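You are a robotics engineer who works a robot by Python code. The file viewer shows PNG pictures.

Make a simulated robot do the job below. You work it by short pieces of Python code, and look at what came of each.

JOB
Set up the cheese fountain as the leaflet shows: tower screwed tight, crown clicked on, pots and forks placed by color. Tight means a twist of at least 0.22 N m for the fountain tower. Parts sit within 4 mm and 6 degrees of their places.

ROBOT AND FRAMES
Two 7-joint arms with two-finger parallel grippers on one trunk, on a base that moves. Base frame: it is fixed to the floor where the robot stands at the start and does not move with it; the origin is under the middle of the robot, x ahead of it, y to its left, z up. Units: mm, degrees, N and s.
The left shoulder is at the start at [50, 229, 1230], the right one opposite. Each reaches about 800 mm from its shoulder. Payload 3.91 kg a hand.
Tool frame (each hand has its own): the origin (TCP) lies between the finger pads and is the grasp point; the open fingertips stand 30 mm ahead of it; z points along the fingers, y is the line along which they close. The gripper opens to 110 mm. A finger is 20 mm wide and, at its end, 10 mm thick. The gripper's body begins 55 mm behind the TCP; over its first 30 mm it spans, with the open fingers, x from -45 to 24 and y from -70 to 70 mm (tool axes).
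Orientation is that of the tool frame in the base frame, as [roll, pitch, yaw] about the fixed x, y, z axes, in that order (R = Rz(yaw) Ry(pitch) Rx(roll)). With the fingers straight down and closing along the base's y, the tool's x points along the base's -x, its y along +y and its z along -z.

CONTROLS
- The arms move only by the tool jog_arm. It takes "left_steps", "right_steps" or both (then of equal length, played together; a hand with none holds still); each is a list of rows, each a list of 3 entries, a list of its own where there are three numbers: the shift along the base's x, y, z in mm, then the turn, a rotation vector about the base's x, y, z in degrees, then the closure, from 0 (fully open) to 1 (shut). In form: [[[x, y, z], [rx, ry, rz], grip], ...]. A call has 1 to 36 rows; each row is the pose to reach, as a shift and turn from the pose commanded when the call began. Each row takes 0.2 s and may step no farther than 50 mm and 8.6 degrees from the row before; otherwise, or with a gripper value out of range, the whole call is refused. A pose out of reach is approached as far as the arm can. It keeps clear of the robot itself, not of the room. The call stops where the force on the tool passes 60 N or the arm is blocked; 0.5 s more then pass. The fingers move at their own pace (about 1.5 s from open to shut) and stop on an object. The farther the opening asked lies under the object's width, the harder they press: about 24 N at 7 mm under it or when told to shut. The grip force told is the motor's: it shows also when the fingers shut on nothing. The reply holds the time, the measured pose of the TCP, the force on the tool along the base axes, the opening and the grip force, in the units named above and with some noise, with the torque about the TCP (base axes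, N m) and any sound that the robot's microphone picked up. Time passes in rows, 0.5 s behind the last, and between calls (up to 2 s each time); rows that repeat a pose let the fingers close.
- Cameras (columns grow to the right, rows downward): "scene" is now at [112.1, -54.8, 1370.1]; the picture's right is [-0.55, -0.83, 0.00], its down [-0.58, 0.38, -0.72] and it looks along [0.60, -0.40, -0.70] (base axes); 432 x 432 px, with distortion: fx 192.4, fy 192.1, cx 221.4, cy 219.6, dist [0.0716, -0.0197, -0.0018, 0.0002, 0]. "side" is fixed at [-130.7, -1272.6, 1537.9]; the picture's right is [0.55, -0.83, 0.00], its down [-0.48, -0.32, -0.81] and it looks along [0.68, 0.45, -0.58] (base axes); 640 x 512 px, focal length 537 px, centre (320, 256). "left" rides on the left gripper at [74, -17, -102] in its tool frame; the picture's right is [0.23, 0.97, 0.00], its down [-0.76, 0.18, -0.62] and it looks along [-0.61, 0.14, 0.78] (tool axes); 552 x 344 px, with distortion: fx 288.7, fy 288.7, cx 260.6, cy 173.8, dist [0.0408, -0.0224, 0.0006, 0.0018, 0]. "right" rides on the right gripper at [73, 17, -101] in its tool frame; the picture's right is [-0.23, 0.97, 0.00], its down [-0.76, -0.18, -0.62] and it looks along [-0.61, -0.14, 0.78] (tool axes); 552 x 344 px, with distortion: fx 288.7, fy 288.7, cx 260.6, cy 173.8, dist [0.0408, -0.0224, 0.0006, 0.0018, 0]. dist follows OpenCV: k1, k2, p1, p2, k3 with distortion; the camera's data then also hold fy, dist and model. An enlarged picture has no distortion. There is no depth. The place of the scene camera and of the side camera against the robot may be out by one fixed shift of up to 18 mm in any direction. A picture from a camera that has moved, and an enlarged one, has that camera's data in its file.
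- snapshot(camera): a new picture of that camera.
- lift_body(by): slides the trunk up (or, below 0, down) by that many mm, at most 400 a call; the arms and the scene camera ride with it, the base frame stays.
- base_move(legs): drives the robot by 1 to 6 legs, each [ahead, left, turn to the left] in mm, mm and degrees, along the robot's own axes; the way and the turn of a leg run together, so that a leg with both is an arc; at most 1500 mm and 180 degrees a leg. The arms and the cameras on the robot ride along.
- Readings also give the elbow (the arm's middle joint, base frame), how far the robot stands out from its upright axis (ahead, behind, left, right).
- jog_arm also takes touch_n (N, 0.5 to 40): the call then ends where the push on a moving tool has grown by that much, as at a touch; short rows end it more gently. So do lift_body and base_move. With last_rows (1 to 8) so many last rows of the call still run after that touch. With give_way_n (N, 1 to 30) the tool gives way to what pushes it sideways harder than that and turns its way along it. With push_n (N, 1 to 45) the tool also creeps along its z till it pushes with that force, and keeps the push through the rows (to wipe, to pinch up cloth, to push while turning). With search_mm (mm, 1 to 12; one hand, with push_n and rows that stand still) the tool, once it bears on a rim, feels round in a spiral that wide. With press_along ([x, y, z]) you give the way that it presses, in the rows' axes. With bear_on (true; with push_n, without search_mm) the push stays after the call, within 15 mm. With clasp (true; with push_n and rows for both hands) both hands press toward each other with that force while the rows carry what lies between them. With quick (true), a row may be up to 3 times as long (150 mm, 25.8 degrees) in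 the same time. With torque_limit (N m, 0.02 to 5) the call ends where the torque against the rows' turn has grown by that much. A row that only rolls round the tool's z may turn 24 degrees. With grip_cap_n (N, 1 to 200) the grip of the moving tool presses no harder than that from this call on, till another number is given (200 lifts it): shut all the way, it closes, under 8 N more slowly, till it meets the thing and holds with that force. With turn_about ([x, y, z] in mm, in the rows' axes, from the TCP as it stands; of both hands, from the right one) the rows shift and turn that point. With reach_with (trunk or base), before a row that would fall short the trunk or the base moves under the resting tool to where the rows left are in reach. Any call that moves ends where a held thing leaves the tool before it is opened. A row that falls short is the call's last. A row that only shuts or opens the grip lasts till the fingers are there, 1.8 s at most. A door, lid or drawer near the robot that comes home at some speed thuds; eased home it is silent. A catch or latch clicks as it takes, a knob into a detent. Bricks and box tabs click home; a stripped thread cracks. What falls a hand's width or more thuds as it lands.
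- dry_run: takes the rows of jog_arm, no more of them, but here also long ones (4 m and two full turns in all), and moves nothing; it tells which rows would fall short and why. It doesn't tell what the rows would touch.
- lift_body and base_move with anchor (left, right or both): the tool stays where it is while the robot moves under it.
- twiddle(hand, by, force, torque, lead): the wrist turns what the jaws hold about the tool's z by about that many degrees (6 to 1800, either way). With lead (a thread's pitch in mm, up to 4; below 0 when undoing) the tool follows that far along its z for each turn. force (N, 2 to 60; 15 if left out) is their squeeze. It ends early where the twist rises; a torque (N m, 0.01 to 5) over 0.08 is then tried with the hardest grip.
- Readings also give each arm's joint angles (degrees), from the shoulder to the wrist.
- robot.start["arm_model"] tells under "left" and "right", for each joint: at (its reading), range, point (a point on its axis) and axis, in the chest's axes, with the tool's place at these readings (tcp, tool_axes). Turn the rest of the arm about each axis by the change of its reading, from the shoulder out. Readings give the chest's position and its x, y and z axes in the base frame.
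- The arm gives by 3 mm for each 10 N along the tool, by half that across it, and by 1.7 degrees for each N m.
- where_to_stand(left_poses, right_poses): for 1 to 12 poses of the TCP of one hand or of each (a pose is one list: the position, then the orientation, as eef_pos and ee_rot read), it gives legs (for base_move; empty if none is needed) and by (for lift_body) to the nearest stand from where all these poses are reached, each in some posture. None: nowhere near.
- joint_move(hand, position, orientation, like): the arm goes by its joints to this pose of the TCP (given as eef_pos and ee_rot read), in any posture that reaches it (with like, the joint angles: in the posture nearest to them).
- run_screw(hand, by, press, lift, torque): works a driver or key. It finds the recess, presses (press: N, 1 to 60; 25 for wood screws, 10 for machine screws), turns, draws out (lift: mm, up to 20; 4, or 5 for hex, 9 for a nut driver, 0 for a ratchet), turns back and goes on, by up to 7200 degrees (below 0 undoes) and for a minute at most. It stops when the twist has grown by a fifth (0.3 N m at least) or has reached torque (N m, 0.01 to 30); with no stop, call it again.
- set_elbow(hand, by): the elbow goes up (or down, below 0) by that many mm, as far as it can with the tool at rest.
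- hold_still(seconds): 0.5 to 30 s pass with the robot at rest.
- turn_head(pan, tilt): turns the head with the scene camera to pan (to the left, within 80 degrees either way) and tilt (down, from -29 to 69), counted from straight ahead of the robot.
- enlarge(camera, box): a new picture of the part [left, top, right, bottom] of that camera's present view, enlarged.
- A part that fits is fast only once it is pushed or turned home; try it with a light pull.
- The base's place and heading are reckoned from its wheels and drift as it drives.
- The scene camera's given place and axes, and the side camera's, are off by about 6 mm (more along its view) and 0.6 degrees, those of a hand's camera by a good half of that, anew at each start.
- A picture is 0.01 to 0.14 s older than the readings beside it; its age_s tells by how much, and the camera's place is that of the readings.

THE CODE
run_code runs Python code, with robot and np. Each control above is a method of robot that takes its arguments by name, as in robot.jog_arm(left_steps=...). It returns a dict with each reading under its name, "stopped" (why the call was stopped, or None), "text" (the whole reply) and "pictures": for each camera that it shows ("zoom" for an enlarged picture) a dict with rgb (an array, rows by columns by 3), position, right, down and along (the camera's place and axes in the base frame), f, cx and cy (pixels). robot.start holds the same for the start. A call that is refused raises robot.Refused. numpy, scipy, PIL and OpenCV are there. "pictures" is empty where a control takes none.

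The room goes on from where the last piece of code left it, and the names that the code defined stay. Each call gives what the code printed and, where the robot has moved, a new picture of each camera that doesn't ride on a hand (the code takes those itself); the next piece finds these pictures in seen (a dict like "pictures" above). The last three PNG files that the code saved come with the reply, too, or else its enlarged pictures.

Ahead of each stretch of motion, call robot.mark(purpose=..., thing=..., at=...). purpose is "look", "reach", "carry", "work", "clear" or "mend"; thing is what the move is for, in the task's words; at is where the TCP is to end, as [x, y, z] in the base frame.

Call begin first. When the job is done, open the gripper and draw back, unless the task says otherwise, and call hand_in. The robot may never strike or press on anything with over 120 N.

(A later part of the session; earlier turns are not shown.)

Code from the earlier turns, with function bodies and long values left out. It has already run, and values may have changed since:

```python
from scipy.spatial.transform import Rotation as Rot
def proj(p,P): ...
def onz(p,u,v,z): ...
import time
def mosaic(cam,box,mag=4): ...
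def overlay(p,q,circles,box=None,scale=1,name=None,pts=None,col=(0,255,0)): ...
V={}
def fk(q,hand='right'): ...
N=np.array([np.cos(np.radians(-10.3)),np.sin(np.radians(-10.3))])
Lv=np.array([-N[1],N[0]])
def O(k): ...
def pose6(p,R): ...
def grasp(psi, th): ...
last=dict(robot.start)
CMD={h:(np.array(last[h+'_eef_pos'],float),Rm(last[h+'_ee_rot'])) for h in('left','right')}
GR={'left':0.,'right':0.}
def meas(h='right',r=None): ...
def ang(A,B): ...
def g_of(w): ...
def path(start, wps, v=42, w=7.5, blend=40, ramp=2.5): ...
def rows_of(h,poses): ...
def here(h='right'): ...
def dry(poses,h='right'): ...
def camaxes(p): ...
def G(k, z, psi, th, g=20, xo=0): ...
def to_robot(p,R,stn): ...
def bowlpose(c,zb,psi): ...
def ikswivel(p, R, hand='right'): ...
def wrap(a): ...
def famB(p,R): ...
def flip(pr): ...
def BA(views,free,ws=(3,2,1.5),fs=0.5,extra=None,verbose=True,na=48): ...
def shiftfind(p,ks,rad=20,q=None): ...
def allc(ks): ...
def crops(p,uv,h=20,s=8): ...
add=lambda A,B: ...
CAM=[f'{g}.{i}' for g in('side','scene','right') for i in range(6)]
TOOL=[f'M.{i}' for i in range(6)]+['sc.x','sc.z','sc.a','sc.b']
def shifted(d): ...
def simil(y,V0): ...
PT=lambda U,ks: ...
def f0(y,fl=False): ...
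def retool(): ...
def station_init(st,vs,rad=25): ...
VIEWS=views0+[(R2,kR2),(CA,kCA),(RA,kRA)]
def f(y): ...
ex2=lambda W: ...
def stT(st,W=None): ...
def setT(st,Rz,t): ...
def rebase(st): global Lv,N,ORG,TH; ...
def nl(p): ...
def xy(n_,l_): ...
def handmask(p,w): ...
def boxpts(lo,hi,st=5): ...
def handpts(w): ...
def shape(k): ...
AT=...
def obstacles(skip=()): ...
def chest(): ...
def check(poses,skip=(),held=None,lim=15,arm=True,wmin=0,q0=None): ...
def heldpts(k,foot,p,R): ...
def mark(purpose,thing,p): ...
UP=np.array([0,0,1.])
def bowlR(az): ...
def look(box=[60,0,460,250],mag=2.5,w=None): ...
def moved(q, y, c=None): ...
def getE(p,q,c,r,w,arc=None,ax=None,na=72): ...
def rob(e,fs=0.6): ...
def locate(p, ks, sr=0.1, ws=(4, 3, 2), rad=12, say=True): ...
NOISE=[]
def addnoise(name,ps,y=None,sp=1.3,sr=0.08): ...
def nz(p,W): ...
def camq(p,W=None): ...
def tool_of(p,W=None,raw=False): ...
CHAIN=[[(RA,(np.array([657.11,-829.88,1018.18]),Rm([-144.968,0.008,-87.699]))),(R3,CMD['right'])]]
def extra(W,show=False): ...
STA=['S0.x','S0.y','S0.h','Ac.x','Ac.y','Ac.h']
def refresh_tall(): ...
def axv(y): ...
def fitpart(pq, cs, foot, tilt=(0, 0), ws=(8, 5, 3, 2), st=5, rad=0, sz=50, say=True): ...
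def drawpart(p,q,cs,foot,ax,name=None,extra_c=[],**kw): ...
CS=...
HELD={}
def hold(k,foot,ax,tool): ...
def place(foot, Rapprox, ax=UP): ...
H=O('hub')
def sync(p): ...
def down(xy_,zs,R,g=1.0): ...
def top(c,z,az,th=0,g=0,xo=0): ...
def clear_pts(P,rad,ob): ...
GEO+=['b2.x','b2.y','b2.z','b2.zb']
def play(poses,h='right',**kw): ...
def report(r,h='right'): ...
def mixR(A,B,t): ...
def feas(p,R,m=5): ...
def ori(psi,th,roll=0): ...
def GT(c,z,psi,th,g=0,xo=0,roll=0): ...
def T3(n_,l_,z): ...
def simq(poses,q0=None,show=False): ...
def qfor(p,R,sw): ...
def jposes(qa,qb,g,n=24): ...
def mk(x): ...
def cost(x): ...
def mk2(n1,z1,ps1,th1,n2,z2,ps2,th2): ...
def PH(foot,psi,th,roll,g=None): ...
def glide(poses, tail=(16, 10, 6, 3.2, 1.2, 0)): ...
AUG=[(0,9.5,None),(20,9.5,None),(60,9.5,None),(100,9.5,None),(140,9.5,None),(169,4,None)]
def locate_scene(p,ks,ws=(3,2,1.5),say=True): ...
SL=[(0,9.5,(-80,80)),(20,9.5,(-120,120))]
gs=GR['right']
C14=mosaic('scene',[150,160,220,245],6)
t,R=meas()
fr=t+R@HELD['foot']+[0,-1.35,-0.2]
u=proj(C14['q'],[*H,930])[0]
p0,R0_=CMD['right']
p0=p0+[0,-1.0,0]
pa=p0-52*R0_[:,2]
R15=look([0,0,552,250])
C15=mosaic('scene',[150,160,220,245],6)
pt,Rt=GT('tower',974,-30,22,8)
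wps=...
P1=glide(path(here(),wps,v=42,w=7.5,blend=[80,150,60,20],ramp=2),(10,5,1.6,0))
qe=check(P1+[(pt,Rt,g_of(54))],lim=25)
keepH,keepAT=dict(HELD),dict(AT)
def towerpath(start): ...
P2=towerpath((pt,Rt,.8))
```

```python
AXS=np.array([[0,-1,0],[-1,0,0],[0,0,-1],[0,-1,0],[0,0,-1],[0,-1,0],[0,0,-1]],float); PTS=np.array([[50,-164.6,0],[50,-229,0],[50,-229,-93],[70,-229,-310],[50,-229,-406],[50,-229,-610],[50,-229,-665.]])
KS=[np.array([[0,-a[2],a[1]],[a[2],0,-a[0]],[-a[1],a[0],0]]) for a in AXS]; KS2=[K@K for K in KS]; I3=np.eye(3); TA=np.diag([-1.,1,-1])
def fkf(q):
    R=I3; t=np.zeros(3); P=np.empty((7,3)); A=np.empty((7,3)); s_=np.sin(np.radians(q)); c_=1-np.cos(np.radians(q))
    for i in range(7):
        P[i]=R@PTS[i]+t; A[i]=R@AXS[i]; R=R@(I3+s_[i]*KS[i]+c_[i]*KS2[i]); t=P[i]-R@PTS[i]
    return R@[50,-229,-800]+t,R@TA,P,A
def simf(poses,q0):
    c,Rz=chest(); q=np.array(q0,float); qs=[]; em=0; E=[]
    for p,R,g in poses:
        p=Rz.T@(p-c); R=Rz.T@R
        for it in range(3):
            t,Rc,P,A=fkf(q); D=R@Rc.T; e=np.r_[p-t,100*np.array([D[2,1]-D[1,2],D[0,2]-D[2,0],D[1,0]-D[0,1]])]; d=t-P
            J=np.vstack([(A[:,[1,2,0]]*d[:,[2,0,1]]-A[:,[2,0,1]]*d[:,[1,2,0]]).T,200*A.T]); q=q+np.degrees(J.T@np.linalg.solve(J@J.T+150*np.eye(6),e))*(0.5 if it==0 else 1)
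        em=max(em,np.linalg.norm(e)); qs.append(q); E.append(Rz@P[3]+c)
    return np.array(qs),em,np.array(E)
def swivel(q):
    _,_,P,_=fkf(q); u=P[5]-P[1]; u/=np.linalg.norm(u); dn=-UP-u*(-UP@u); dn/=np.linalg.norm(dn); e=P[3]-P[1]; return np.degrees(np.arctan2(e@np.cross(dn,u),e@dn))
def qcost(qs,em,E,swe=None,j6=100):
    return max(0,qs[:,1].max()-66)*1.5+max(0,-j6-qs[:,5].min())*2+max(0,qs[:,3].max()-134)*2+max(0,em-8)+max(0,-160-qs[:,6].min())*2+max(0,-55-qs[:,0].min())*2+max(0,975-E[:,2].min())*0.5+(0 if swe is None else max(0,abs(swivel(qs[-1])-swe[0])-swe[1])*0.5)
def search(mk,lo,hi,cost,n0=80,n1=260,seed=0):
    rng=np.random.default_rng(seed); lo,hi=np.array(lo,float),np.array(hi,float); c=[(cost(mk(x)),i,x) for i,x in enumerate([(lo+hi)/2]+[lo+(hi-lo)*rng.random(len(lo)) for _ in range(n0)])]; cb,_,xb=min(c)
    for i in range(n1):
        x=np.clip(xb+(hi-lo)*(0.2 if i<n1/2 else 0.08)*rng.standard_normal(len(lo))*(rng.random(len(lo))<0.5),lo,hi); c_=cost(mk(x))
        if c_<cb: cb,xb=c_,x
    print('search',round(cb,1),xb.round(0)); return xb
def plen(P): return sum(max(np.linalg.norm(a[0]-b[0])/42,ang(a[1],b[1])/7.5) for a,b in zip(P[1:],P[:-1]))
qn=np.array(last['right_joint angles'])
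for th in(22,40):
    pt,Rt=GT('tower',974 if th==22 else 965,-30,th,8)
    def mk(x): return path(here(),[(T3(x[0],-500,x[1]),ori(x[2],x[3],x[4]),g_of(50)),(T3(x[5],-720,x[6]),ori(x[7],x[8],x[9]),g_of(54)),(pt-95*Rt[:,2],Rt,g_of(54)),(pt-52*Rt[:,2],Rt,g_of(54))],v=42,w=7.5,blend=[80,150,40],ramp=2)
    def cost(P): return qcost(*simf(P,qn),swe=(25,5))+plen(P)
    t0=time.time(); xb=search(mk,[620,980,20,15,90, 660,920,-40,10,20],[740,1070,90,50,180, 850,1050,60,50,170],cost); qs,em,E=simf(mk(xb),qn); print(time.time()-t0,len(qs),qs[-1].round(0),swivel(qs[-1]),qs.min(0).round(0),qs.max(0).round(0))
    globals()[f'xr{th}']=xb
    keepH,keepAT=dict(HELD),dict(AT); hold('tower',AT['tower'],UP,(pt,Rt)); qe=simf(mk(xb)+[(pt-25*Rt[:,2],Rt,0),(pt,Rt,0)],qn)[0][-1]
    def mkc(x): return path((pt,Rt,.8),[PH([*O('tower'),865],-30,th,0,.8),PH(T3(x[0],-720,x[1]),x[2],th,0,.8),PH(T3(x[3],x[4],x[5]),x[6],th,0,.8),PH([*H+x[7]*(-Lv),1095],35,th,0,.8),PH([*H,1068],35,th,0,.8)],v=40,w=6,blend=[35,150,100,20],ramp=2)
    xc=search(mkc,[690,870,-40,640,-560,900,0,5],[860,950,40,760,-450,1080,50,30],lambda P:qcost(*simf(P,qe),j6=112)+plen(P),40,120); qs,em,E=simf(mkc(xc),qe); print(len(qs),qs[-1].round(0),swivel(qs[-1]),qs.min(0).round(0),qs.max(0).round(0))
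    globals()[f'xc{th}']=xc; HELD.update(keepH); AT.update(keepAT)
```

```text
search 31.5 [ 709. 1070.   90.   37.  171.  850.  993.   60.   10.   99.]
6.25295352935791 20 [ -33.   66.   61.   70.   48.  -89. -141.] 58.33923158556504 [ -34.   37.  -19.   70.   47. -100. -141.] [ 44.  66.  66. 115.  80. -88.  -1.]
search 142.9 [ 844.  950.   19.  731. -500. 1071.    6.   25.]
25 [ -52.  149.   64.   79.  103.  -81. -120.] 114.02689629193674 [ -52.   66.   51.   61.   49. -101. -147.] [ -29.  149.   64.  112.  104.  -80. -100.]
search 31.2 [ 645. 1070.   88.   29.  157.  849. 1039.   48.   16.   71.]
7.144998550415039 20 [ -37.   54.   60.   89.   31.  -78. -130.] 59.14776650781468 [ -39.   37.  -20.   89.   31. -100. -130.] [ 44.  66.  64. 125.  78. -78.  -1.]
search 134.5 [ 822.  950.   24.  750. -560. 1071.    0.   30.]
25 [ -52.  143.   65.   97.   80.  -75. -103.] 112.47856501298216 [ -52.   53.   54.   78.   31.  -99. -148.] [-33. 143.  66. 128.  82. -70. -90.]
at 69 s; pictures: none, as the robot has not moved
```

```python
for th,zg in((22,974),(35,970)):
  pt,Rt=GT('tower',zg,-30,th,8); keepH,keepAT=dict(HELD),dict(AT)
  for sw in(10,25):
    pp=pt-70*Rt[:,2]; qb=qfor(pp,Rt,sw); J=jposes(qn,qb,GR['right']); print('th',th,'sw',sw,qb.round(0))
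    print([f'{nl(p).round(0)} {p[2]:.0f}' for p,R,g in J[::4]+J[-1:]]); check(J,arm=False,lim=30)
    qe=simf([(pp+(pt-pp)*t,Rt,0) for t in(.3,.6,1)],qb)[0][-1]; hold('tower',AT['tower'],UP,(pt,Rt))
    def mkc(x): return path((pt,Rt,.8),[PH([*O('tower'),865],-30,th,0,.8),PH(T3(x[0],-720,x[1]),x[2],th,0,.8),PH(T3(x[3],x[4],x[5]),x[6],th,0,.8),PH([*H+x[7]*(-Lv),1095],35,th,0,.8),PH([*H,1068],35,th,0,.8)],v=40,w=6,blend=[35,150,100,20],ramp=2)
    xc=search(mkc,[690,870,-40,640,-560,900,0,5],[860,950,40,760,-450,1080,50,30],lambda P:qcost(*simf(P,qe),j6=108)+plen(P),40,120); qs,em,E=simf(mkc(xc),qe); print('  carry',len(qs),qs[-1].round(0),swivel(qs[-1]).round(),qs.min(0).round(0),qs.max(0).round(0))
    HELD.update(keepH); AT.update(keepAT)
```

```text
th 22 sw 10 [  14.   53.   61.   72.    6. -104. -165.]
['[ 687. -357.] 1091', '[ 793. -423.] 1088', '[ 879. -520.] 1080', '[ 935. -636.] 1068', '[ 959. -761.] 1058', '[ 953. -881.] 1050', '[ 932. -963.] 1046']
clear: fing-auger 11.8@0.03, fing-tower 19.4@0.96
search 83.0 [ 855.  907.  -10.  760. -450.  900.   40.    5.]
  carry 26 [  74.    5.  -13.   79.    9. -132. -153.] 15.0 [  14.    5.  -13.   61.    5. -134. -166.] [  76.   55.   60.  110.   17.  -93. -153.]
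th 22 sw 25 [   0.   57.   59.   72.   20. -102. -156.]
['[ 687. -357.] 1091', '[ 786. -428.] 1069', '[ 865. -526.] 1046', '[ 918. -642.] 1030', '[ 944. -765.] 1025', '[ 944. -883.] 1033', '[ 932. -963.] 1046']
clear: fing-auger 10.9@0.03, fing-tower 14.8@0.93
search 61.5 [ 853.  942.   11.  760. -453.  998.   50.    5.]
  carry 23 [  79.   16.  -29.   79.   33. -127. -138.] 34.0 [   2.   16.  -29.   61.   19. -129. -160.] [  81.   59.   56.  109.   47.  -91. -138.]
th 35 sw 10 [   7.   42.   64.   88.    1.  -96. -164.]
['[ 687. -357.] 1091', '[ 778. -410.] 1093', '[ 858. -494.] 1085', '[ 916. -602.] 1070', '[ 945. -727.] 1054', '[ 942. -859.] 1040', '[ 919. -955.] 1034']
clear: fing-auger 12.3@0.03, fing-tower 17.1@0.96
search 68.0 [ 860.  941.  -12.  760. -450.  990.   41.    5.]
  carry 25 [  68.    7.  -17.   92.    6. -125. -152.] 19.0 [   8.    7.  -17.   74.    1. -128. -165.] [  70.   46.   63.  118.   16.  -84. -152.]
th 35 sw 25 [  -5.   47.   62.   88.   13.  -94. -154.]
['[ 687. -357.] 1091', '[ 771. -415.] 1074', '[ 845. -501.] 1051', '[ 900. -610.] 1030', '[ 929. -733.] 1019', '[ 932. -861.] 1021', '[ 919. -955.] 1034']
clear: fing-auger 11.1@0.03, fing-tower 15.1@0.96
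search 49.7 [ 854.  920.   12.  755. -463. 1049.   49.    5.]
  carry 23 [  74.   20.  -32.   92.   29. -121. -136.] 39.0 [  -4.   20.  -32.   74.   13. -123. -160.] [  76.   51.   60.  119.   47.  -82. -136.]
at 69 s; pictures: none, as the robot has not moved
```

```python
def jmove(p,R,sw,off=np.zeros(3),go=True,lim=30,skip=()):
    qb=qfor(p,R,sw); J=jposes(last['right_joint angles'],qb,GR['right'],30); check(J,arm=False,lim=lim,skip=skip,held=None)
    c,Rz=chest(); ob=obstacles(skip); worst={}
    for s_ in np.linspace(0,1,20):
        pts=fk(np.array(last['right_joint angles'])*(1-s_)+qb*s_)[2]@Rz.T+c
        for k,d in clear_pts(np.vstack([np.linspace(pts[3],pts[5],8),np.linspace(pts[1],pts[3],5)]),np.array([68,60,52,50,50,50,50,58]+[70,60,60,60,68]),ob).items(): worst[k]=min(worst.get(k,1e9),d)
    print('like',qb.round(0),'arm',{k:round(v) for k,v in worst.items() if v<50},'lowest',round(min(j[0][2] for j in J)))
    if go:
        r=robot.joint_move(hand='right',position=[float(x) for x in p+off],orientation=pose6(p,R)[3:],like=[float(x) for x in qb]); report(r); CMD['right']=(np.array(p,float),R); print('read-cmd',meas()[0]-p); return r
p0,R0_=CMD['right']; pa=p0-35*R0_[:,2]
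mark('clear','auger',pa); r=play(path(here(),[(pa,R0_,g_of(54))],v=24,ramp=1.5))
pt,Rt=GT('tower',974,-30,22,8); pp=pt-80*Rt[:,2]
jmove(pp,Rt,28,go=False)
```

```text
t 70.1 stop: None | eef_pos=[606.2, -485.0, 1121.4] ee_rot=[179.7, 35.0, -104.4] wrist_force=[0.2, -0.5, 0.3] ft_torque=[-0.02, 0.03, 0.01] width=54.0 grip_force=0.0 joint angles=[47.3, 37.4, -18.4, 106.4, 58.5, -99.2, 2.6] elbow=[521.9, -806.5, 1076.6] chest z 1230.4 
clear: fing-tower 24.2@0.95
like [  -5.   59.   60.   74.   25. -103. -153.] arm {} lowest 1032
at 70 s; pictures: scene, side
```

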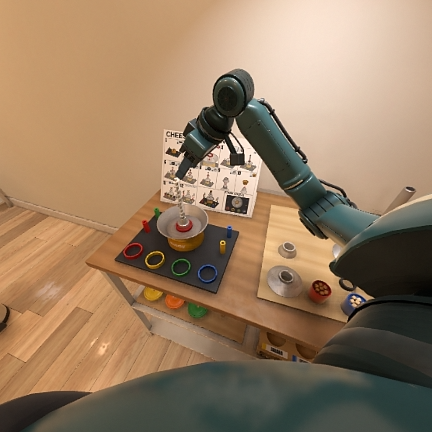

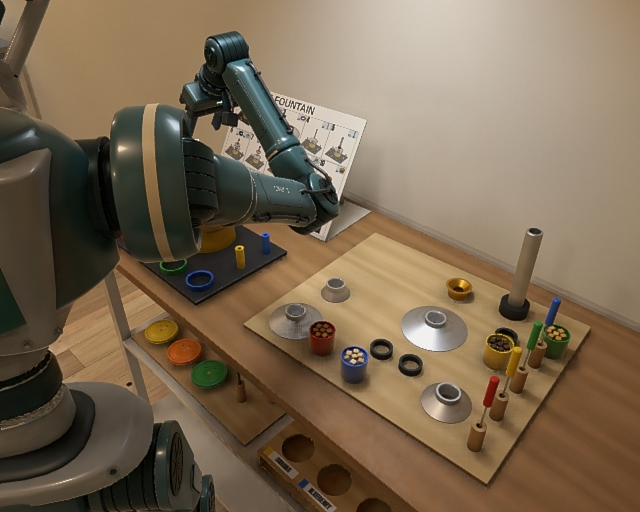

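```python
pt,Rt=GT('tower',974,-30,28,8); pp=pt-78*Rt[:,2]
mark('reach','fountain tower',pt); jmove(pp,Rt,28)
R16=look([0,0,552,250]); k16=['tower','towertop','crown','sp3','pY','pG']
overlay(R16,camq(R16),allc(k16+['big']),name='a.png');
```

```text
clear: fing-tower 24.0@0.96
like [  -8.   54.   62.   82.   21. -100. -152.] arm {} lowest 1028
t 73.5 stop: None | eef_pos=[749.6, -1097.8, 1048.9] ee_rot=[-179.9, -28.2, -38.9] wrist_force=[-0.1, 0.3, 0.1] ft_torque=[0.03, 0.01, 0.02] width=54.0 grip_force=0.1 joint angles=[-20.9, 57.6, 63.3, 82.6, 31.7, -96.3, -144.0] elbow=[408.5, -1035.7, 1087.7] chest z 1230.3 
read-cmd [ 0.44 -1.13 -1.03]
tool [  750.28 -1098.63  1050.03] minus cmd [ 1.12 -1.96  0.1 ] [-0.09 -0.07  0.07]
at 74 s; pictures: scene, side, a.png
```

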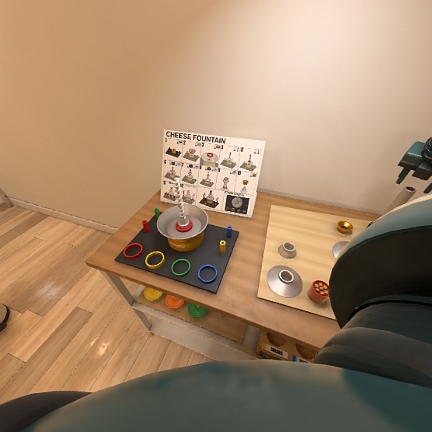

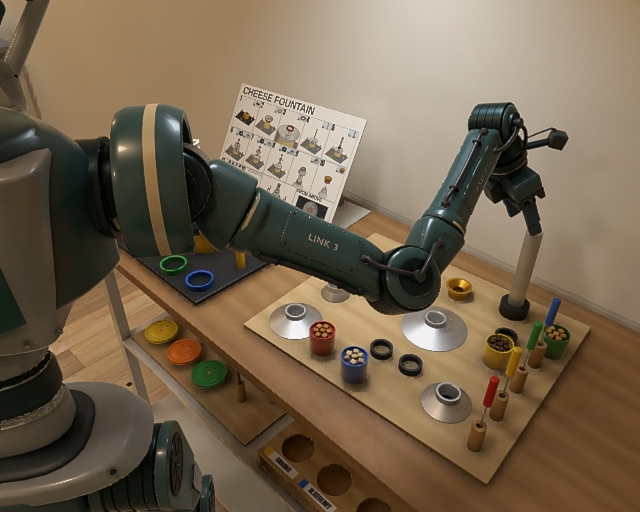

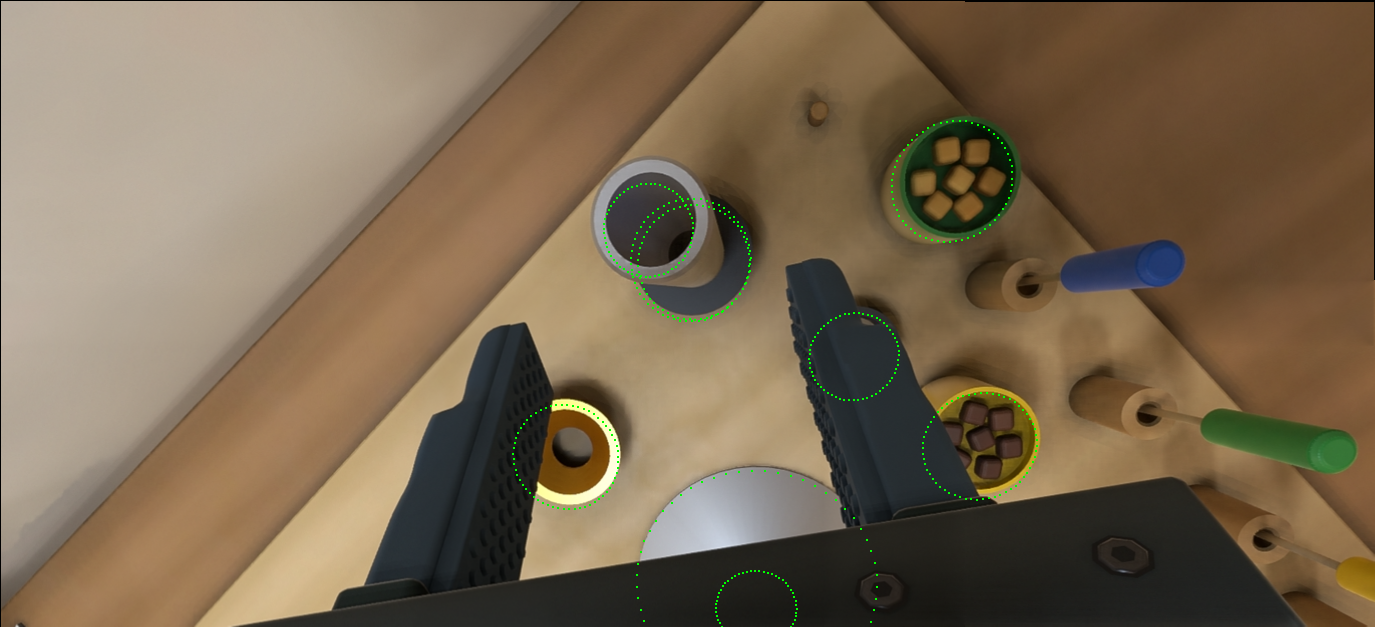

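```python
k16=['tower','towertop','crown','pY','big']
locate(R16,k16,0.08,rad=14,ws=(6,4,2)); print('located-read',R16['tool'][0]-meas()[0])
_,dx,dy=shiftfind(R16,['pG'],10,R16['q']); print(dx,dy)
X=onz(R16['q'],*(proj(R16['q'],np.r_[O('pG'),V['pot.z']])[0]+[dx,dy]),V['pot.z']); print(X[:2]-O('pG')); V['pG.x'],V['pG.y']=X[:2]
t,R=tool_of(R16); addnoise('n16',[R16],np.r_[R16['tool'][0]-t,np.degrees(Rot.from_matrix(R16['tool'][1]@R.T).as_rotvec())]); VIEWS.append((R16,k16+['pG']))
CHAIN[0]=CHAIN[0][:2]
Vold=dict(V); t0=time.time(); s=BA(VIEWS,GEO+CAM+TOOL+STA+NOISE,ws=(2.5,1.5),extra=extra); print(time.time()-t0)
print({k:(round(float(V[k]),2),round(float(V[k]-Vold[k]),2)) for k in GEO+CAM+TOOL+STA}); extra(V,True)
overlay(R16,camq(R16),allc(k16+['pG','sp3']),name='a.png');
```

```text
located: off [-1.    2.22 -0.52  0.14  0.01 -0.06] sd [0.1  0.08 0.27 0.03 0.04 0.04] res 0.23 n 242 tool [  749.28 -1096.41  1049.51]
located-read [-0.32  1.39  0.61]
5 3
[-2.37 -0.37]
side 0.13 {'seal': 0.57}
scene 0.16 {'pY': 0.65, 'pG': 0.52}
right 0.17 {}
scene 0.14 {}
right 0.2 {}
scene 0.13 {}
right 0.09 {}
right 0.1 {}
right 0.25 {}
right 0.31 {}
right 0.15 {}
right 0.15 {'big': 0.86}
55.56628489494324
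{'hub.x': (619.9, -0.05), 'hub.y': (-431.54, 1.23), 'hG.x': (697.09, 0.02), 'hG.y': (-291.87, 1.78), 'hR.x': (623.13, -0.14), 'hR.y': (-280.42, 1.66), 'hB.x': (651.08, 0.07), 'hB.y': (-588.29, 0.82), 'hY.x': (577.05, -0.15), 'hY.y': (-576.74, 0.83), 'rR.x': (522.04, -0.38), 'rR.y': (-279.77, 1.63), 'rY.x': (501.6, -0.41), 'rY.y': (-365.62, 1.39), 'rG.x': (487.1, -0.39), 'rG.y': (-458.49, 1.13), 'rB.x': (480.51, -0.37), 'rB.y': (-546.53, 0.87), 'mid.x': (508.7, -0.29), 'mid.y': (-781.16, 0.26), 'cap.x': (625.19, 0.05), 'cap.y': (-797.68, 0.25), 'seal.x': (565.35, -0.06), 'seal.y': (-894.56, -0.12), 'big.x': (646.37, 0.13), 'big.y': (-1013.13, -0.34), 'small.x': (491.93, -0.23), 'small.y': (-1108.25, -0.65), 'sp1.x': (531.32, -0.1), 'sp1.y': (-961.36, -0.19), 'sp2.x': (527.07, -0.11), 'sp2.y': (-1022.82, -0.4), 'sp3.x': (692.02, 0.42), 'sp3.y': (-1137.52, -0.67), 'pR.x': (477.52, -0.24), 'pR.y': (-866.49, 0.05), 'pB.x': (455.92, -0.29), 'pB.y': (-948.7, -0.2), 'pY.x': (629.75, 0.29), 'pY.y': (-1141.61, -0.67), 'pG.x': (713.47, 0.48), 'pG.y': (-1215.52, -0.84), 'crown.x': (768.29, 0.6), 'crown.y': (-1009.26, -0.34), 'bowl.x': (765.41, 0.47), 'bowl.y': (-834.49, 0.18), 'ring.z': (827.72, -0.44), 'ring.ro': (29.07, 0.06), 'ring.ri': (26.2, 0.26), 'mat.z': (813.81, -0.5), 'hold.z': (863.63, -0.33), 'hold.ro': (8.99, 0.0), 'seal.z': (817.17, -0.52), 'seal.ro': (28.95, 0.12), 'seal.ri': (21.06, 0.02), 'sp.z': (822.63, -0.46), 'sp.ro': (20.95, 0.07), 'neck.z': (836.61, -0.38), 'neck.ro': (20.02, 0.06), 'skirt.z': (808.8, -0.45), 'mid.r': (53.27, 0.12), 'big.r': (64.09, 0.13), 'small.r': (42.08, 0.13), 'cap.r': (31.09, 0.08), 'pot.z': (854.43, -0.45), 'pot.ro': (23.94, 0.04), 'crown.z': (832.6, -0.43), 'crown.ro': (26.93, 0.1), 'bowl.z': (844.67, -0.36), 'bowl.ro': (85.94, 0.24),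 'bowl.ri': (81.83, 0.24), 'tray.z': (808.89, -0.49), 'hub.zb': (865.55, -0.37), 'hub.r': (19.94, 0.02), 'hub.z': (892.19, -0.33), 'base.rt': (57.94, 0.15), 'base.rb': (65.94, 0.17), 'nut.z': (833.57, -0.43), 'nut.r': (27.89, 0.06), 'tower.z': (1001.74, 0.03), 'tower.ri': (10.89, 0.09), 'bowl.zb': (812.64, -0.46), 'bowl.rh': (21.1, 0.06), 'tower.x': (781.22, 0.66), 'tower.y': (-1122.62, -0.57), 'bowl.rf': (59.72, 0.22), 'b2.x': (619.59, -0.11), 'b2.y': (-431.33, 1.26), 'b2.z': (901.48, -0.4), 'b2.zb': (869.46, -0.48), 'side.0': (-2.69, 0.88), 'side.1': (6.84, 0.32), 'side.2': (11.97, -2.77), 'side.3': (0.13, 0.01), 'side.4': (-0.08, 0.02), 'side.5': (-0.11, 0.0), 'scene.0': (-0.98, -0.69), 'scene.1': (12.85, 0.14), 'scene.2': (5.16, -1.45), 'scene.3': (0.29, 0.01), 'scene.4': (0.61, 0.0), 'scene.5': (0.09, 0.0), 'right.0': (-1.51, -0.0), 'right.1': (-0.77, 0.09), 'right.2': (-9.6, -0.45), 'right.3': (0.05, -0.02), 'right.4': (-0.39, -0.03), 'right.5': (0.17, 0.02), 'M.0': (72.97, 0.01), 'M.1': (17.1, 0.05), 'M.2': (-100.81, 0.08), 'M.3': (-0.01, -0.01), 'M.4': (0.04, -0.01), 'M.5': (0.04, 0.0), 'sc.x': (23.79, 0.05), 'sc.z': (-64.39, -0.23), 'sc.a': (25.16, 0.07), 'sc.b': (45.85, 0.13), 'pad.o': (0.81, 0.08), 'pad.x': (9.78, 0.02), 'pad.z': (29.93, -0.06), 'S0.x': (2.28, -0.75), 'S0.y': (9.43, 1.25), 'S0.h': (1.33, 0.03), 'Ac.x': (5.61, -0.09), 'Ac.y': (2.23, -0.03), 'Ac.h': (-0.0, 0.03)}
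[-0.   0.  -0.3  0.1 -0.1 -0.2 -0.1 -0.2]
[-0.  -0.6 -0.2 -0.2 -0.3 -0.3]
[ 0.   0.4 -0.   0.2 -0.  -0.2 -0.1 -0.1]
[ 0.   0.1 -0.3  0.3 -0.1  0.   0.4 -0.2]
[ 0.7  0.1  0.7 -0.2]
[ 0.  -0.5 -0.1  0.7]
[-0.1  0.1  0.5  0.1]
[-1.6]
[ 0.8  0.  -0.3 -0.7  1.   0.2]
[-0.1 -0.3 -1.2 -0.8 -0.5  0.3]
[-0.8  0.2 -0.2 -0.1  0.2  0.6]
[ 0.6  0.3  0.1 -0.  -0.1 -0.5]
[-0.6 -0.2 -0.7 -0.4  0.4 -0.6]
[ 0.1 -1.1  0.1 -0.2 -0.2 -0.4]
[-0.1 -0.2 -0.7 -0.   0.  -0.5]
[ 0.3  0.8  0.7  0.6  1.  -0.3]
[-0.6 -0.1  1.   0.4 -0.1  0.6  0.6  0.1 -1.  -0.4  0.1 -0.6]
[-0.]
at 74 s; pictures: a.png
```

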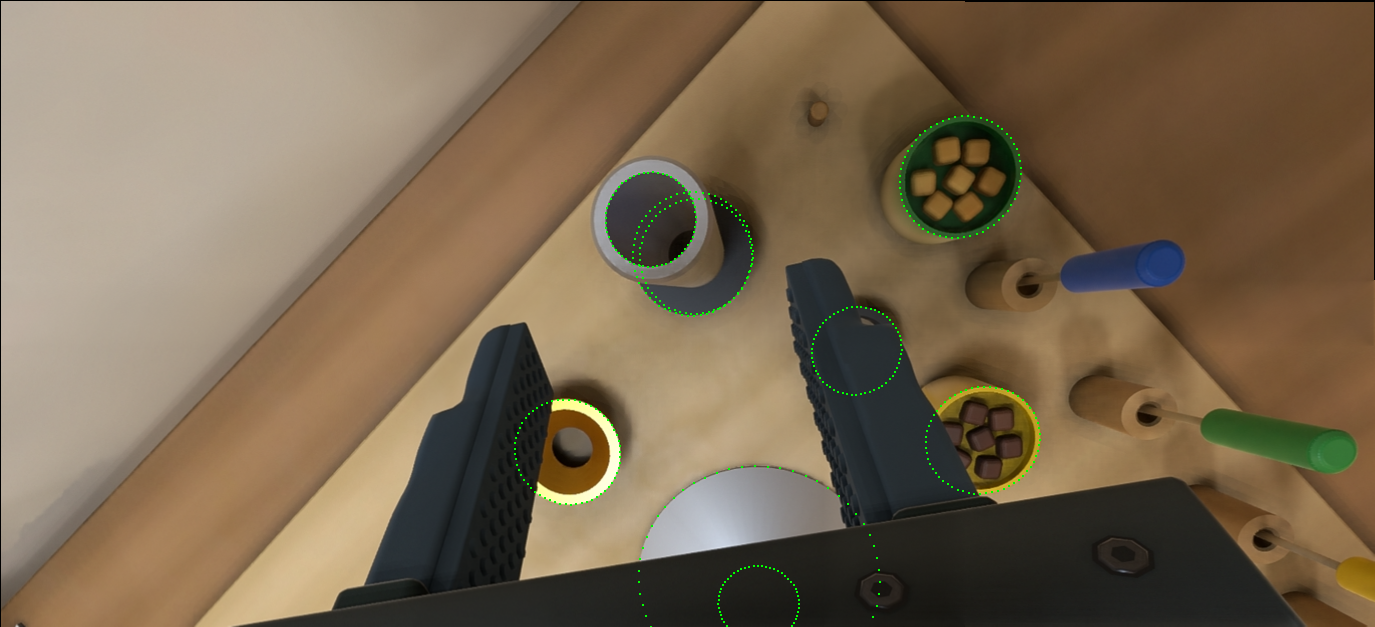

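```python
H=O('hub'); tz=V['tray.z']; refresh_tall(); ZH=V['hub.z']+1.5
for k in AT:
    if k not in('bowl','seal','auger'): AT[k]=np.r_[O(k),tz]
AT['bowl']=np.r_[O('b2'),V['hub.zb']]; AT['seal']=np.r_[H,V['b2.zb']]; AT['auger']=np.r_[H,ZH]
t,R=tool_of(R16); print(t-CMD['right'][0]); CMD['right']=((t+CMD['right'][0])/2,mixR(R,CMD['right'][1],0.5))
pt,Rt=GT('tower',974,-30,28,8)
r=play(path(here(),[(pt,Rt,g_of(44))],v=22,ramp=2.5)+[(pt,Rt,g_of(19))]); print(meas()[0]-pt)
R17=look([100,0,460,230]); locate(R17,['pG','crown'],0.08,rad=10); t,R=R17['tool']; print('located-read',t-meas()[0])
CS['tower']=[(V['tower.z']-tz,V['tower.ri'],None),(V['nut.z']-tz,V['nut.r'],(-100,100))]
drawpart(R17,R17['q'],CS['tower']+[(V['tower.z']-tz-1.5,15,None),(0,V['nut.r'],None)],AT['tower'],UP,'a.png',allc(['pG','crown']),scale=1.3);
```

```text
auger top [  777.5  -1207.59   978.52]
[ 0.7  -0.31 -0.3 ]
t 75.9 stop: None | eef_pos=[778.3, -1119.9, 981.0] ee_rot=[179.8, -27.9, -38.9] wrist_force=[-0.5, -0.3, -0.9] ft_torque=[-0.02, -0.03, -0.01] width=29.6 grip_force=24.0 joint angles=[-17.4, 58.1, 54.4, 68.1, 31.9, -82.1, -145.8] elbow=[412.4, -1028.8, 1086.5] chest z 1230.3 
[ 0.    0.36 -0.06]
tool [  778.35 -1120.39   980.54] minus cmd [ 0.05 -0.13 -0.53] [-0.02  0.18  0.03]
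located: off [ 0.91  0.07  0.56 -0.01  0.    0.  ] sd [0.25 0.24 0.45 0.08 0.08 0.08] res 0.12 n 73 tool [  779.26 -1120.32   981.1 ]
located-read [ 0.96 -0.42  0.1 ]
at 76 s; pictures: scene, side, a.png
```

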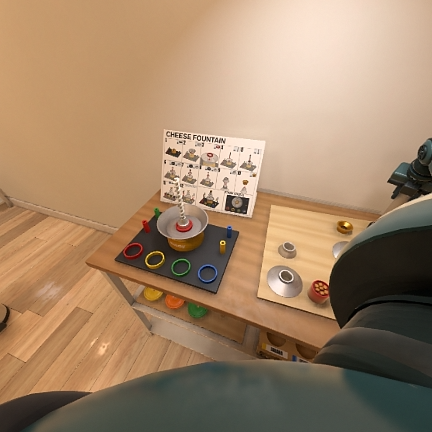

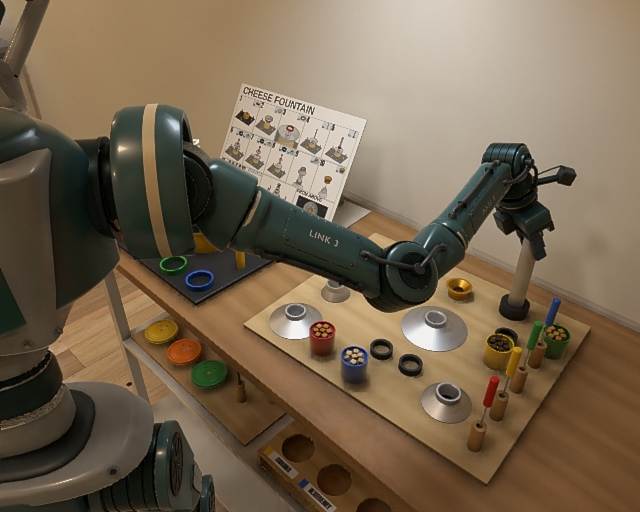

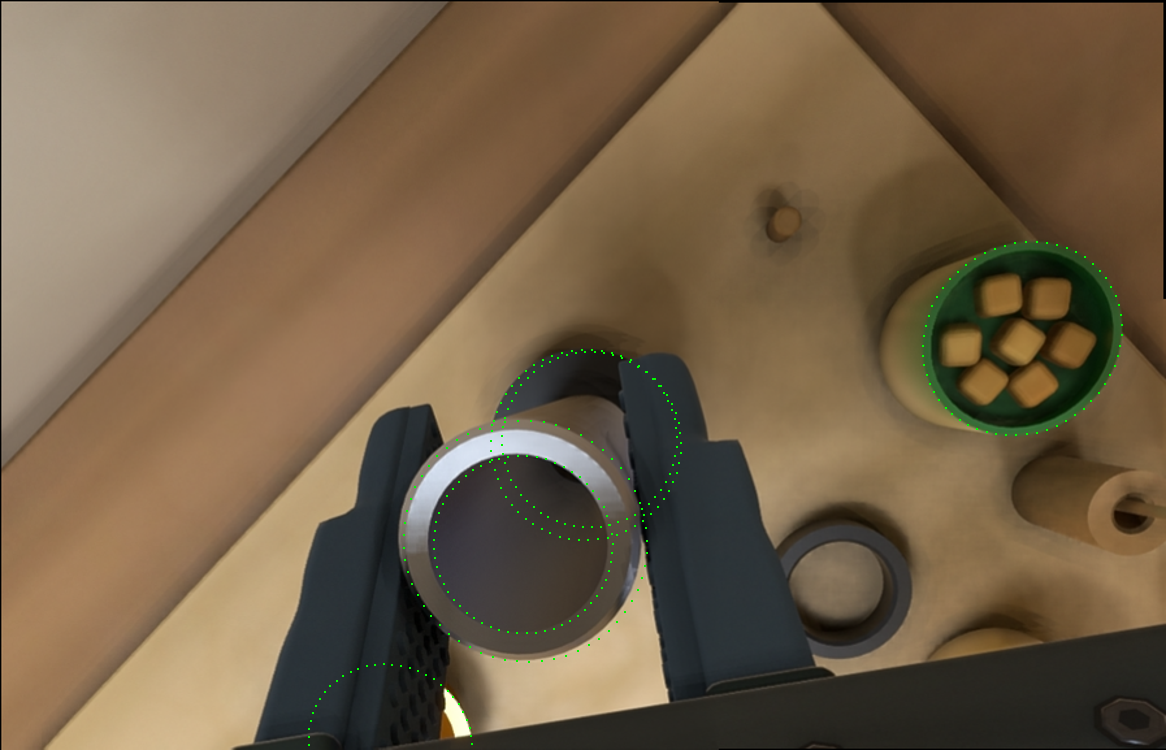

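```python
HT=V['tower.z']-tz
CS['tower']=[(HT,V['tower.ri'],None),(HT-1.5,15,(-100,100)),(V['nut.z']-tz,V['nut.r'],(-75,60))]
f_,ax=fitpart([(R17,R17['q'])],CS['tower'],AT['tower'],ws=(5,3,2),st=0.5,sz=0.3); print(f_-AT['tower'])
hold('tower',f_,ax,R17['tool']); sync(R17); gs=GR['right']; qn=np.array(last['right_joint angles']); f0=f_.copy()
ZA=ZH+169.6
def mkc(x): return path(here(),[PH([*f0[:2],865],-30,28,0),PH(T3(x[0],-720,x[1]),x[2],28,0),PH(T3(x[3],x[4],x[5]),x[6],28,0),PH([*H-x[7]*Lv,ZA+32],40,28,0),PH([*H,ZA+6],40,28,0)],v=38,w=6,blend=[35,150,100,20],ramp=2.5)
xc=search(mkc,[690,870,-40,640,-560,900,0,3],[850,950,40,750,-450,1060,50,8],lambda P:qcost(*simf(P,qn),j6=108)+plen(P),40,160)
P2=glide(mkc(xc),(12,7,3.5,1.2,0)); qs,em,E=simf(P2,qn); print(qs[-1].round(0),swivel(qs[-1]).round(),qs.min(0).round(0),qs.max(0).round(0))
check(P2[2:],held=HELD['pts'],wmin=29,lim=30); dry(P2);
```

```text
part: foot [  781.68 -1122.39   809.03] tilt [-0.01  0.04] sd [0.5  0.53 0.22 0.16 0.15] res 0.2 n 82
[0.46 0.22 0.14]
search 45.7 [ 791.  871.   17.  728. -507.  900.   50.    3.]
[  81.   24.  -39.   85.   44. -119. -135.] 46.0 [ -23.   24.  -39.   67.   32. -121. -150.] [  83.   66.   60.  127.   59.  -82. -135.]
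clear: held-auger -0.9@0.88
joints end [  87.   30.  -51.   85.   56. -112. -129.] min [ -23.   30.  -51.   73.   34. -114. -150.] max [  90.   67.   60.  127.   59.  -89. -129.] err 0.2
29 rows: every row is in reach
at 76 s; pictures: scene, side
```

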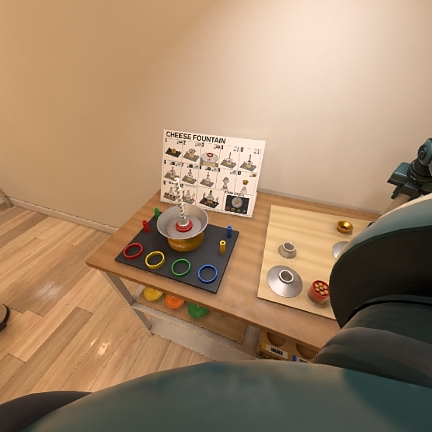

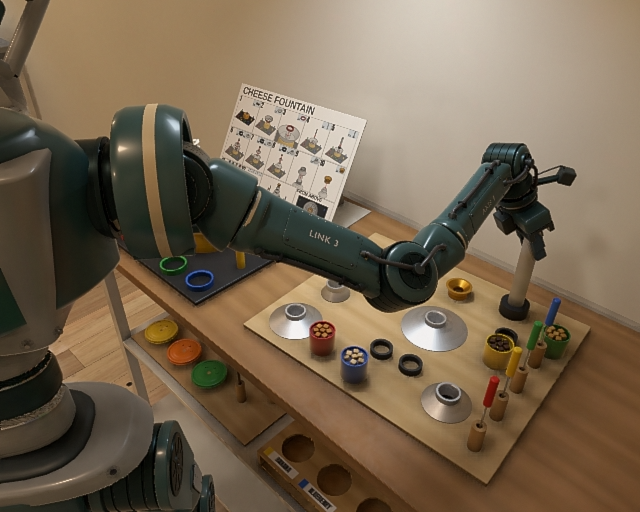

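```python
wps=[PH([*f0[:2],865],-30,28,0),PH(T3(791,-720,878),15,28,0),PH(T3(730,-510,915),45,28,0),PH(T3(700,-400,ZA+32),45,28,0),PH([*H-3*Lv,ZA+32],42,28,0),PH([*H,ZA+6],42,28,0)]
P2=glide(path(here(),wps,v=40,w=6,blend=[35,150,100,40,20],ramp=2.5),(12,7,3.5,1.2,0)); qs,em,E=simf(P2,qn); print(qs[-1].round(0),swivel(qs[-1]).round(),qs.min(0).round(0),qs.max(0).round(0))
check(P2[2:-4],held=HELD['pts'],wmin=29,lim=30); t=dry(P2)
```

```text
[  81.   25.  -40.   86.   47. -117. -135.] 48.0 [ -22.   25.  -40.   67.   32. -124. -149.] [  84.   68.   60.  127.   60.  -83. -135.]
clear: held-auger 23.5@0.99
joints end [  90.   32.  -54.   85.   60. -111. -130.] min [ -23.   32.  -54.   73.   34. -114. -149.] max [  92.   69.   60.  127.   67.  -90. -130.] err 0.2
28 rows: every row is in reach
at 76 s; pictures: scene, side
```

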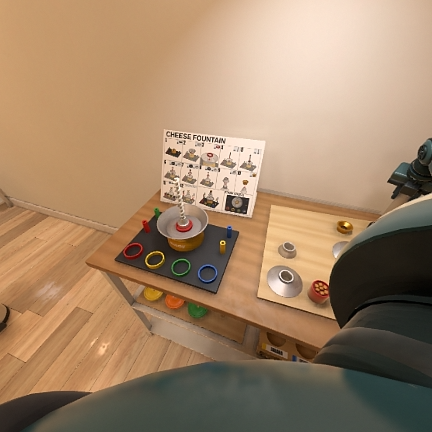

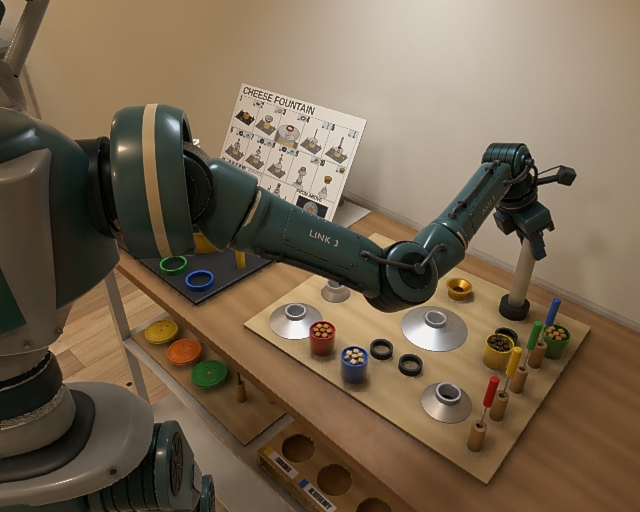

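```python
tail=[PH([*H,980],42,28,0),PH([*H,884],42,28,0),(*GT(H,1050,42,0),gs),(*GT(H+120*Lv-120*N,950,42,20),gs)]
t=dry(P2+tail)
if 'short' not in t:
    mark('carry','fountain tower',PH([*H,884],42,28,0)[0]); r=play(P2); print('read-cmd',meas()[0]-CMD['right'][0])
    R18=look([100,0,460,230]); C18=mosaic('scene',[130,100,220,245],6); C18['st']='Ac'; locate_scene(C18,['b2','b2f','hG'])
    locate(R18,['b2','hG','hR','rB'],0.08,rad=10); t,R=R18['tool']; print('located-read',t-meas()[0])
    f_,ax=fitpart([(R18,R18['q'])],CS['tower'],t+R@HELD['foot'],ws=(5,3,2),st=0.5,sz=0.3); print(f_-[*H,ZA])
    TS=[(0,V['nut.r'],(-80,80)),(V['nut.z']-tz,V['nut.r'],(-120,120))]
    drawpart(R18,R18['q'],CS['tower'],f_,ax,'a.png',allc(['b2','hG','hR','rB']),scale=1.3); drawpart(C18,C18['q'],TS+CS['tower'],f_,ax,'b.png',[([*H,ZA],4),([*H,ZA-30],9.5),([*H,ZA-100],9.5)],scale=1.5)
```

```text
32 rows: every row is in reach
t 82.0 stop: None | eef_pos=[616.6, -435.2, 1241.4] ee_rot=[-180.0, -28.4, 32.8] wrist_force=[-0.2, 0.2, -1.4] ft_torque=[-0.01, 0.0, 0.04] width=29.5 grip_force=23.8 joint angles=[88.1, 31.6, -53.0, 86.8, 58.6, -110.4, -128.6] elbow=[553.6, -726.7, 1233.2] chest z 1230.2 
read-cmd [-0.57 -1.89  0.04]
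tool [ 617.53 -434.   1239.69] minus cmd [ 0.36 -0.69 -1.67] [ 0.41 -0.21 -0.04]
scene off [-0.24  0.06 -0.07  0.01 -0.   -0.  ] res 0.13
located: off [-0.87 -0.86 -0.2  -0.01  0.01  0.04] sd [0.5  0.48 0.59 0.07 0.08 0.05] res 0.19 n 222 tool [ 616.67 -434.86 1239.49]
located-read [ 0.07  0.34 -1.91]
part: foot [ 619.9  -431.97 1067.43] tilt [ 0.04 -0.16] sd [0.37 0.72 0.27 0.22 0.11] res 0.18 n 34
[-0.   -0.43  4.14]
at 82 s; pictures: scene, side, a.png, b.png
```

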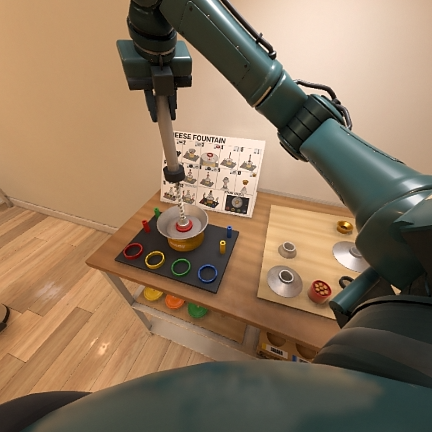

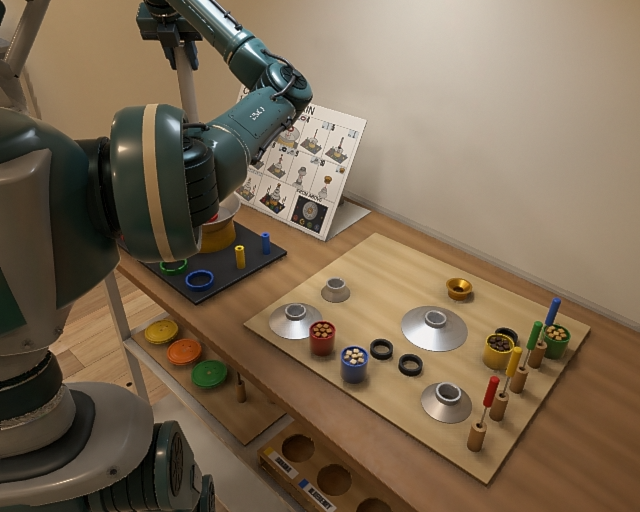

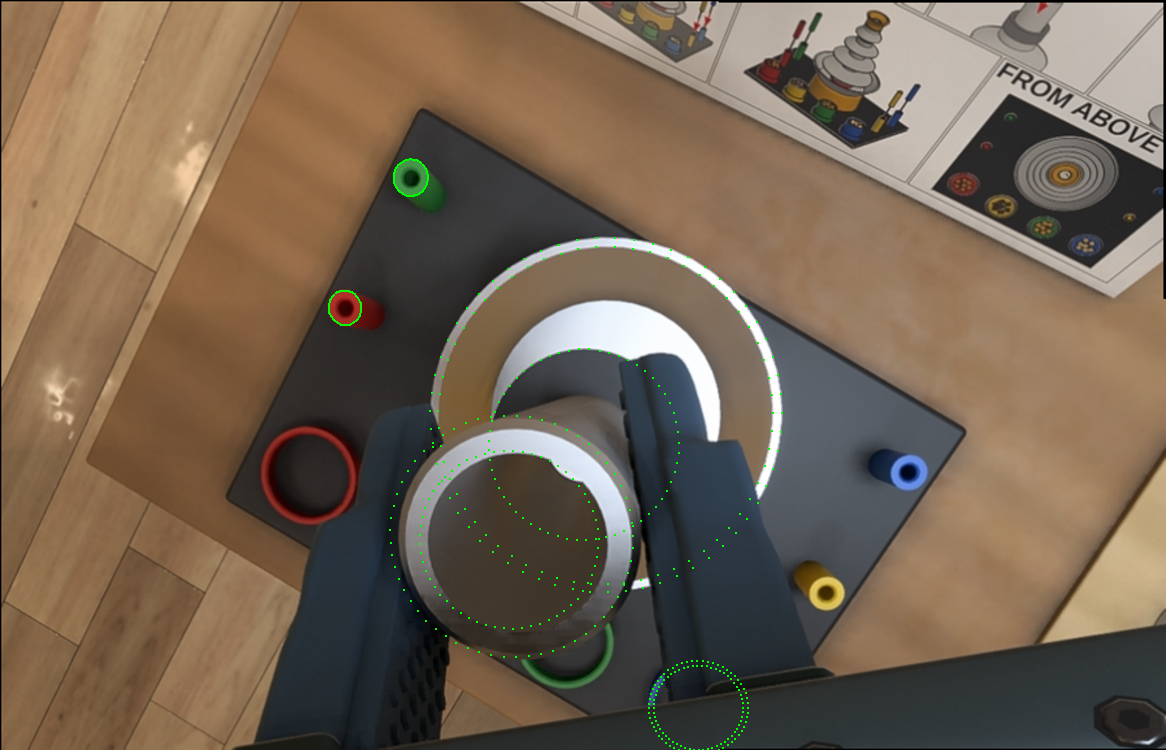

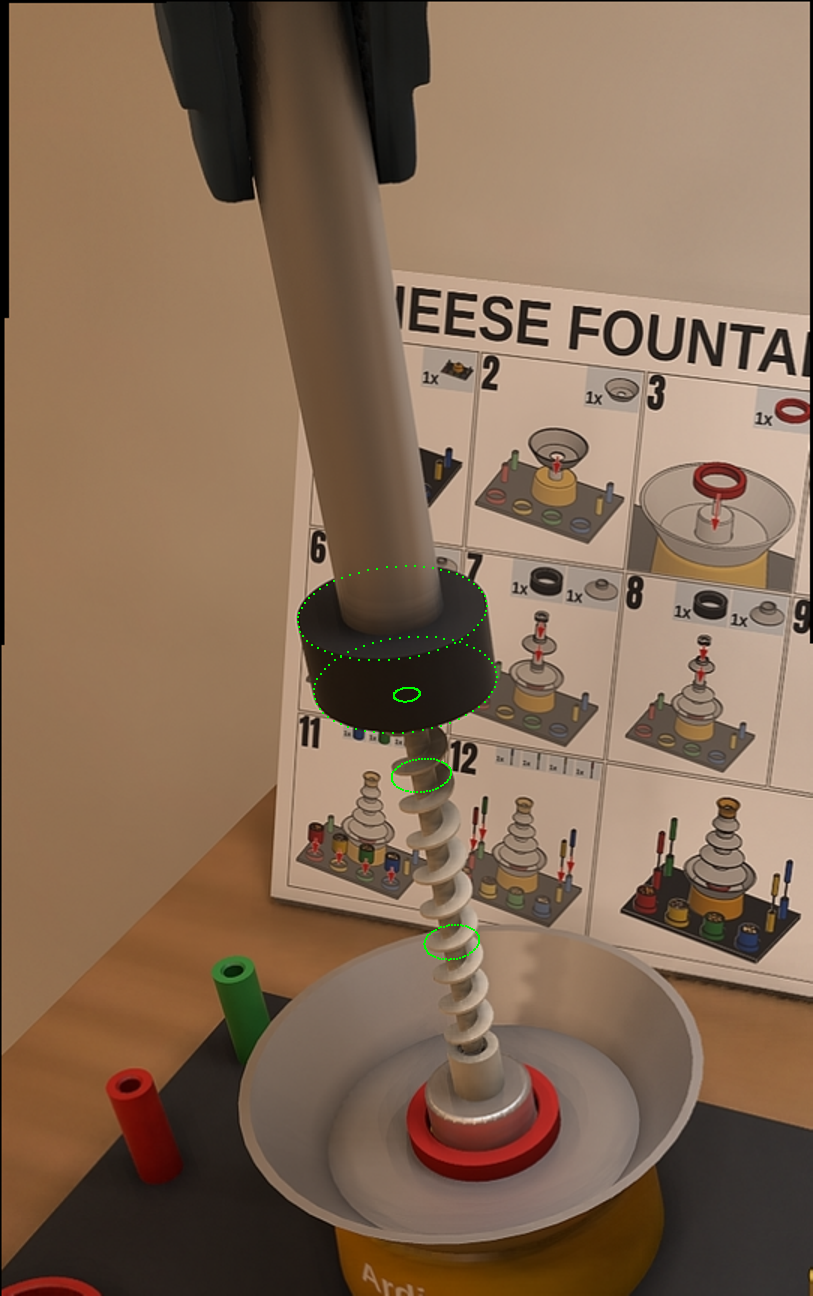

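```python
def tilt_of(ax): return np.degrees([-ax[1],ax[0]])
locate(R18,['b2','hG','hR','rR','hB','hY'],0.08,rad=0); t,R=R18['tool']; print('located-read',t-meas()[0],'located-cmd',t-CMD['right'][0],np.degrees(Rot.from_matrix(R@CMD['right'][1].T).as_rotvec()),'read-cmd rot',np.degrees(Rot.from_matrix(meas()[1]@CMD['right'][1].T).as_rotvec()))
f_,ax=fitpart([(R18,R18['q'])],CS['tower'],t+R@HELD['foot'],tilt_of(R@HELD['ax']),ws=(5,3,2),st=0.5,sz=0.3); print('foot',f_-[*H,ZA],'top',f_+HT*ax-[*H,ZA],'in hand change',R.T@(f_-t)-HELD['foot'])
f2,ax2=fitpart([(R18,R18['q']),(C18,C18['q'])],dict(right=CS['tower'],scene=TS),f_,tilt_of(ax),ws=(3,2),st=0.5,sz=1); print('foot',f2-[*H,ZA],'top',f2+HT*ax2-[*H,ZA])
```

```text
located: off [-0.99 -0.9   0.4  -0.03 -0.01  0.03] sd [0.45 0.44 0.21 0.06 0.07 0.02] res 0.19 n 448 tool [ 616.54 -434.9  1240.08]
located-read [-0.06  0.3  -1.32] located-cmd [-0.63 -1.59 -1.27] [ 0.38 -0.22 -0.02] read-cmd rot [ 0.36 -0.37 -0.25]
part: foot [ 619.81 -431.92 1068.16] tilt [ 0.39 -0.16] sd [0.37 0.71 0.23 0.21 0.11] res 0.19 n 74
foot [-0.09 -0.39  4.87] top [ -0.62  -1.69 197.72] in hand change [ 0.   -0.11 -0.13]
part: foot [ 619.76 -431.93 1068.09] tilt [ 0.38 -0.14] sd [0.18 0.14 0.12 0.04 0.06] res 0.19 n 151
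foot [-0.14 -0.39  4.8 ] top [ -0.63  -1.69 197.64]
at 82 s; pictures: none, as the robot has not moved
```

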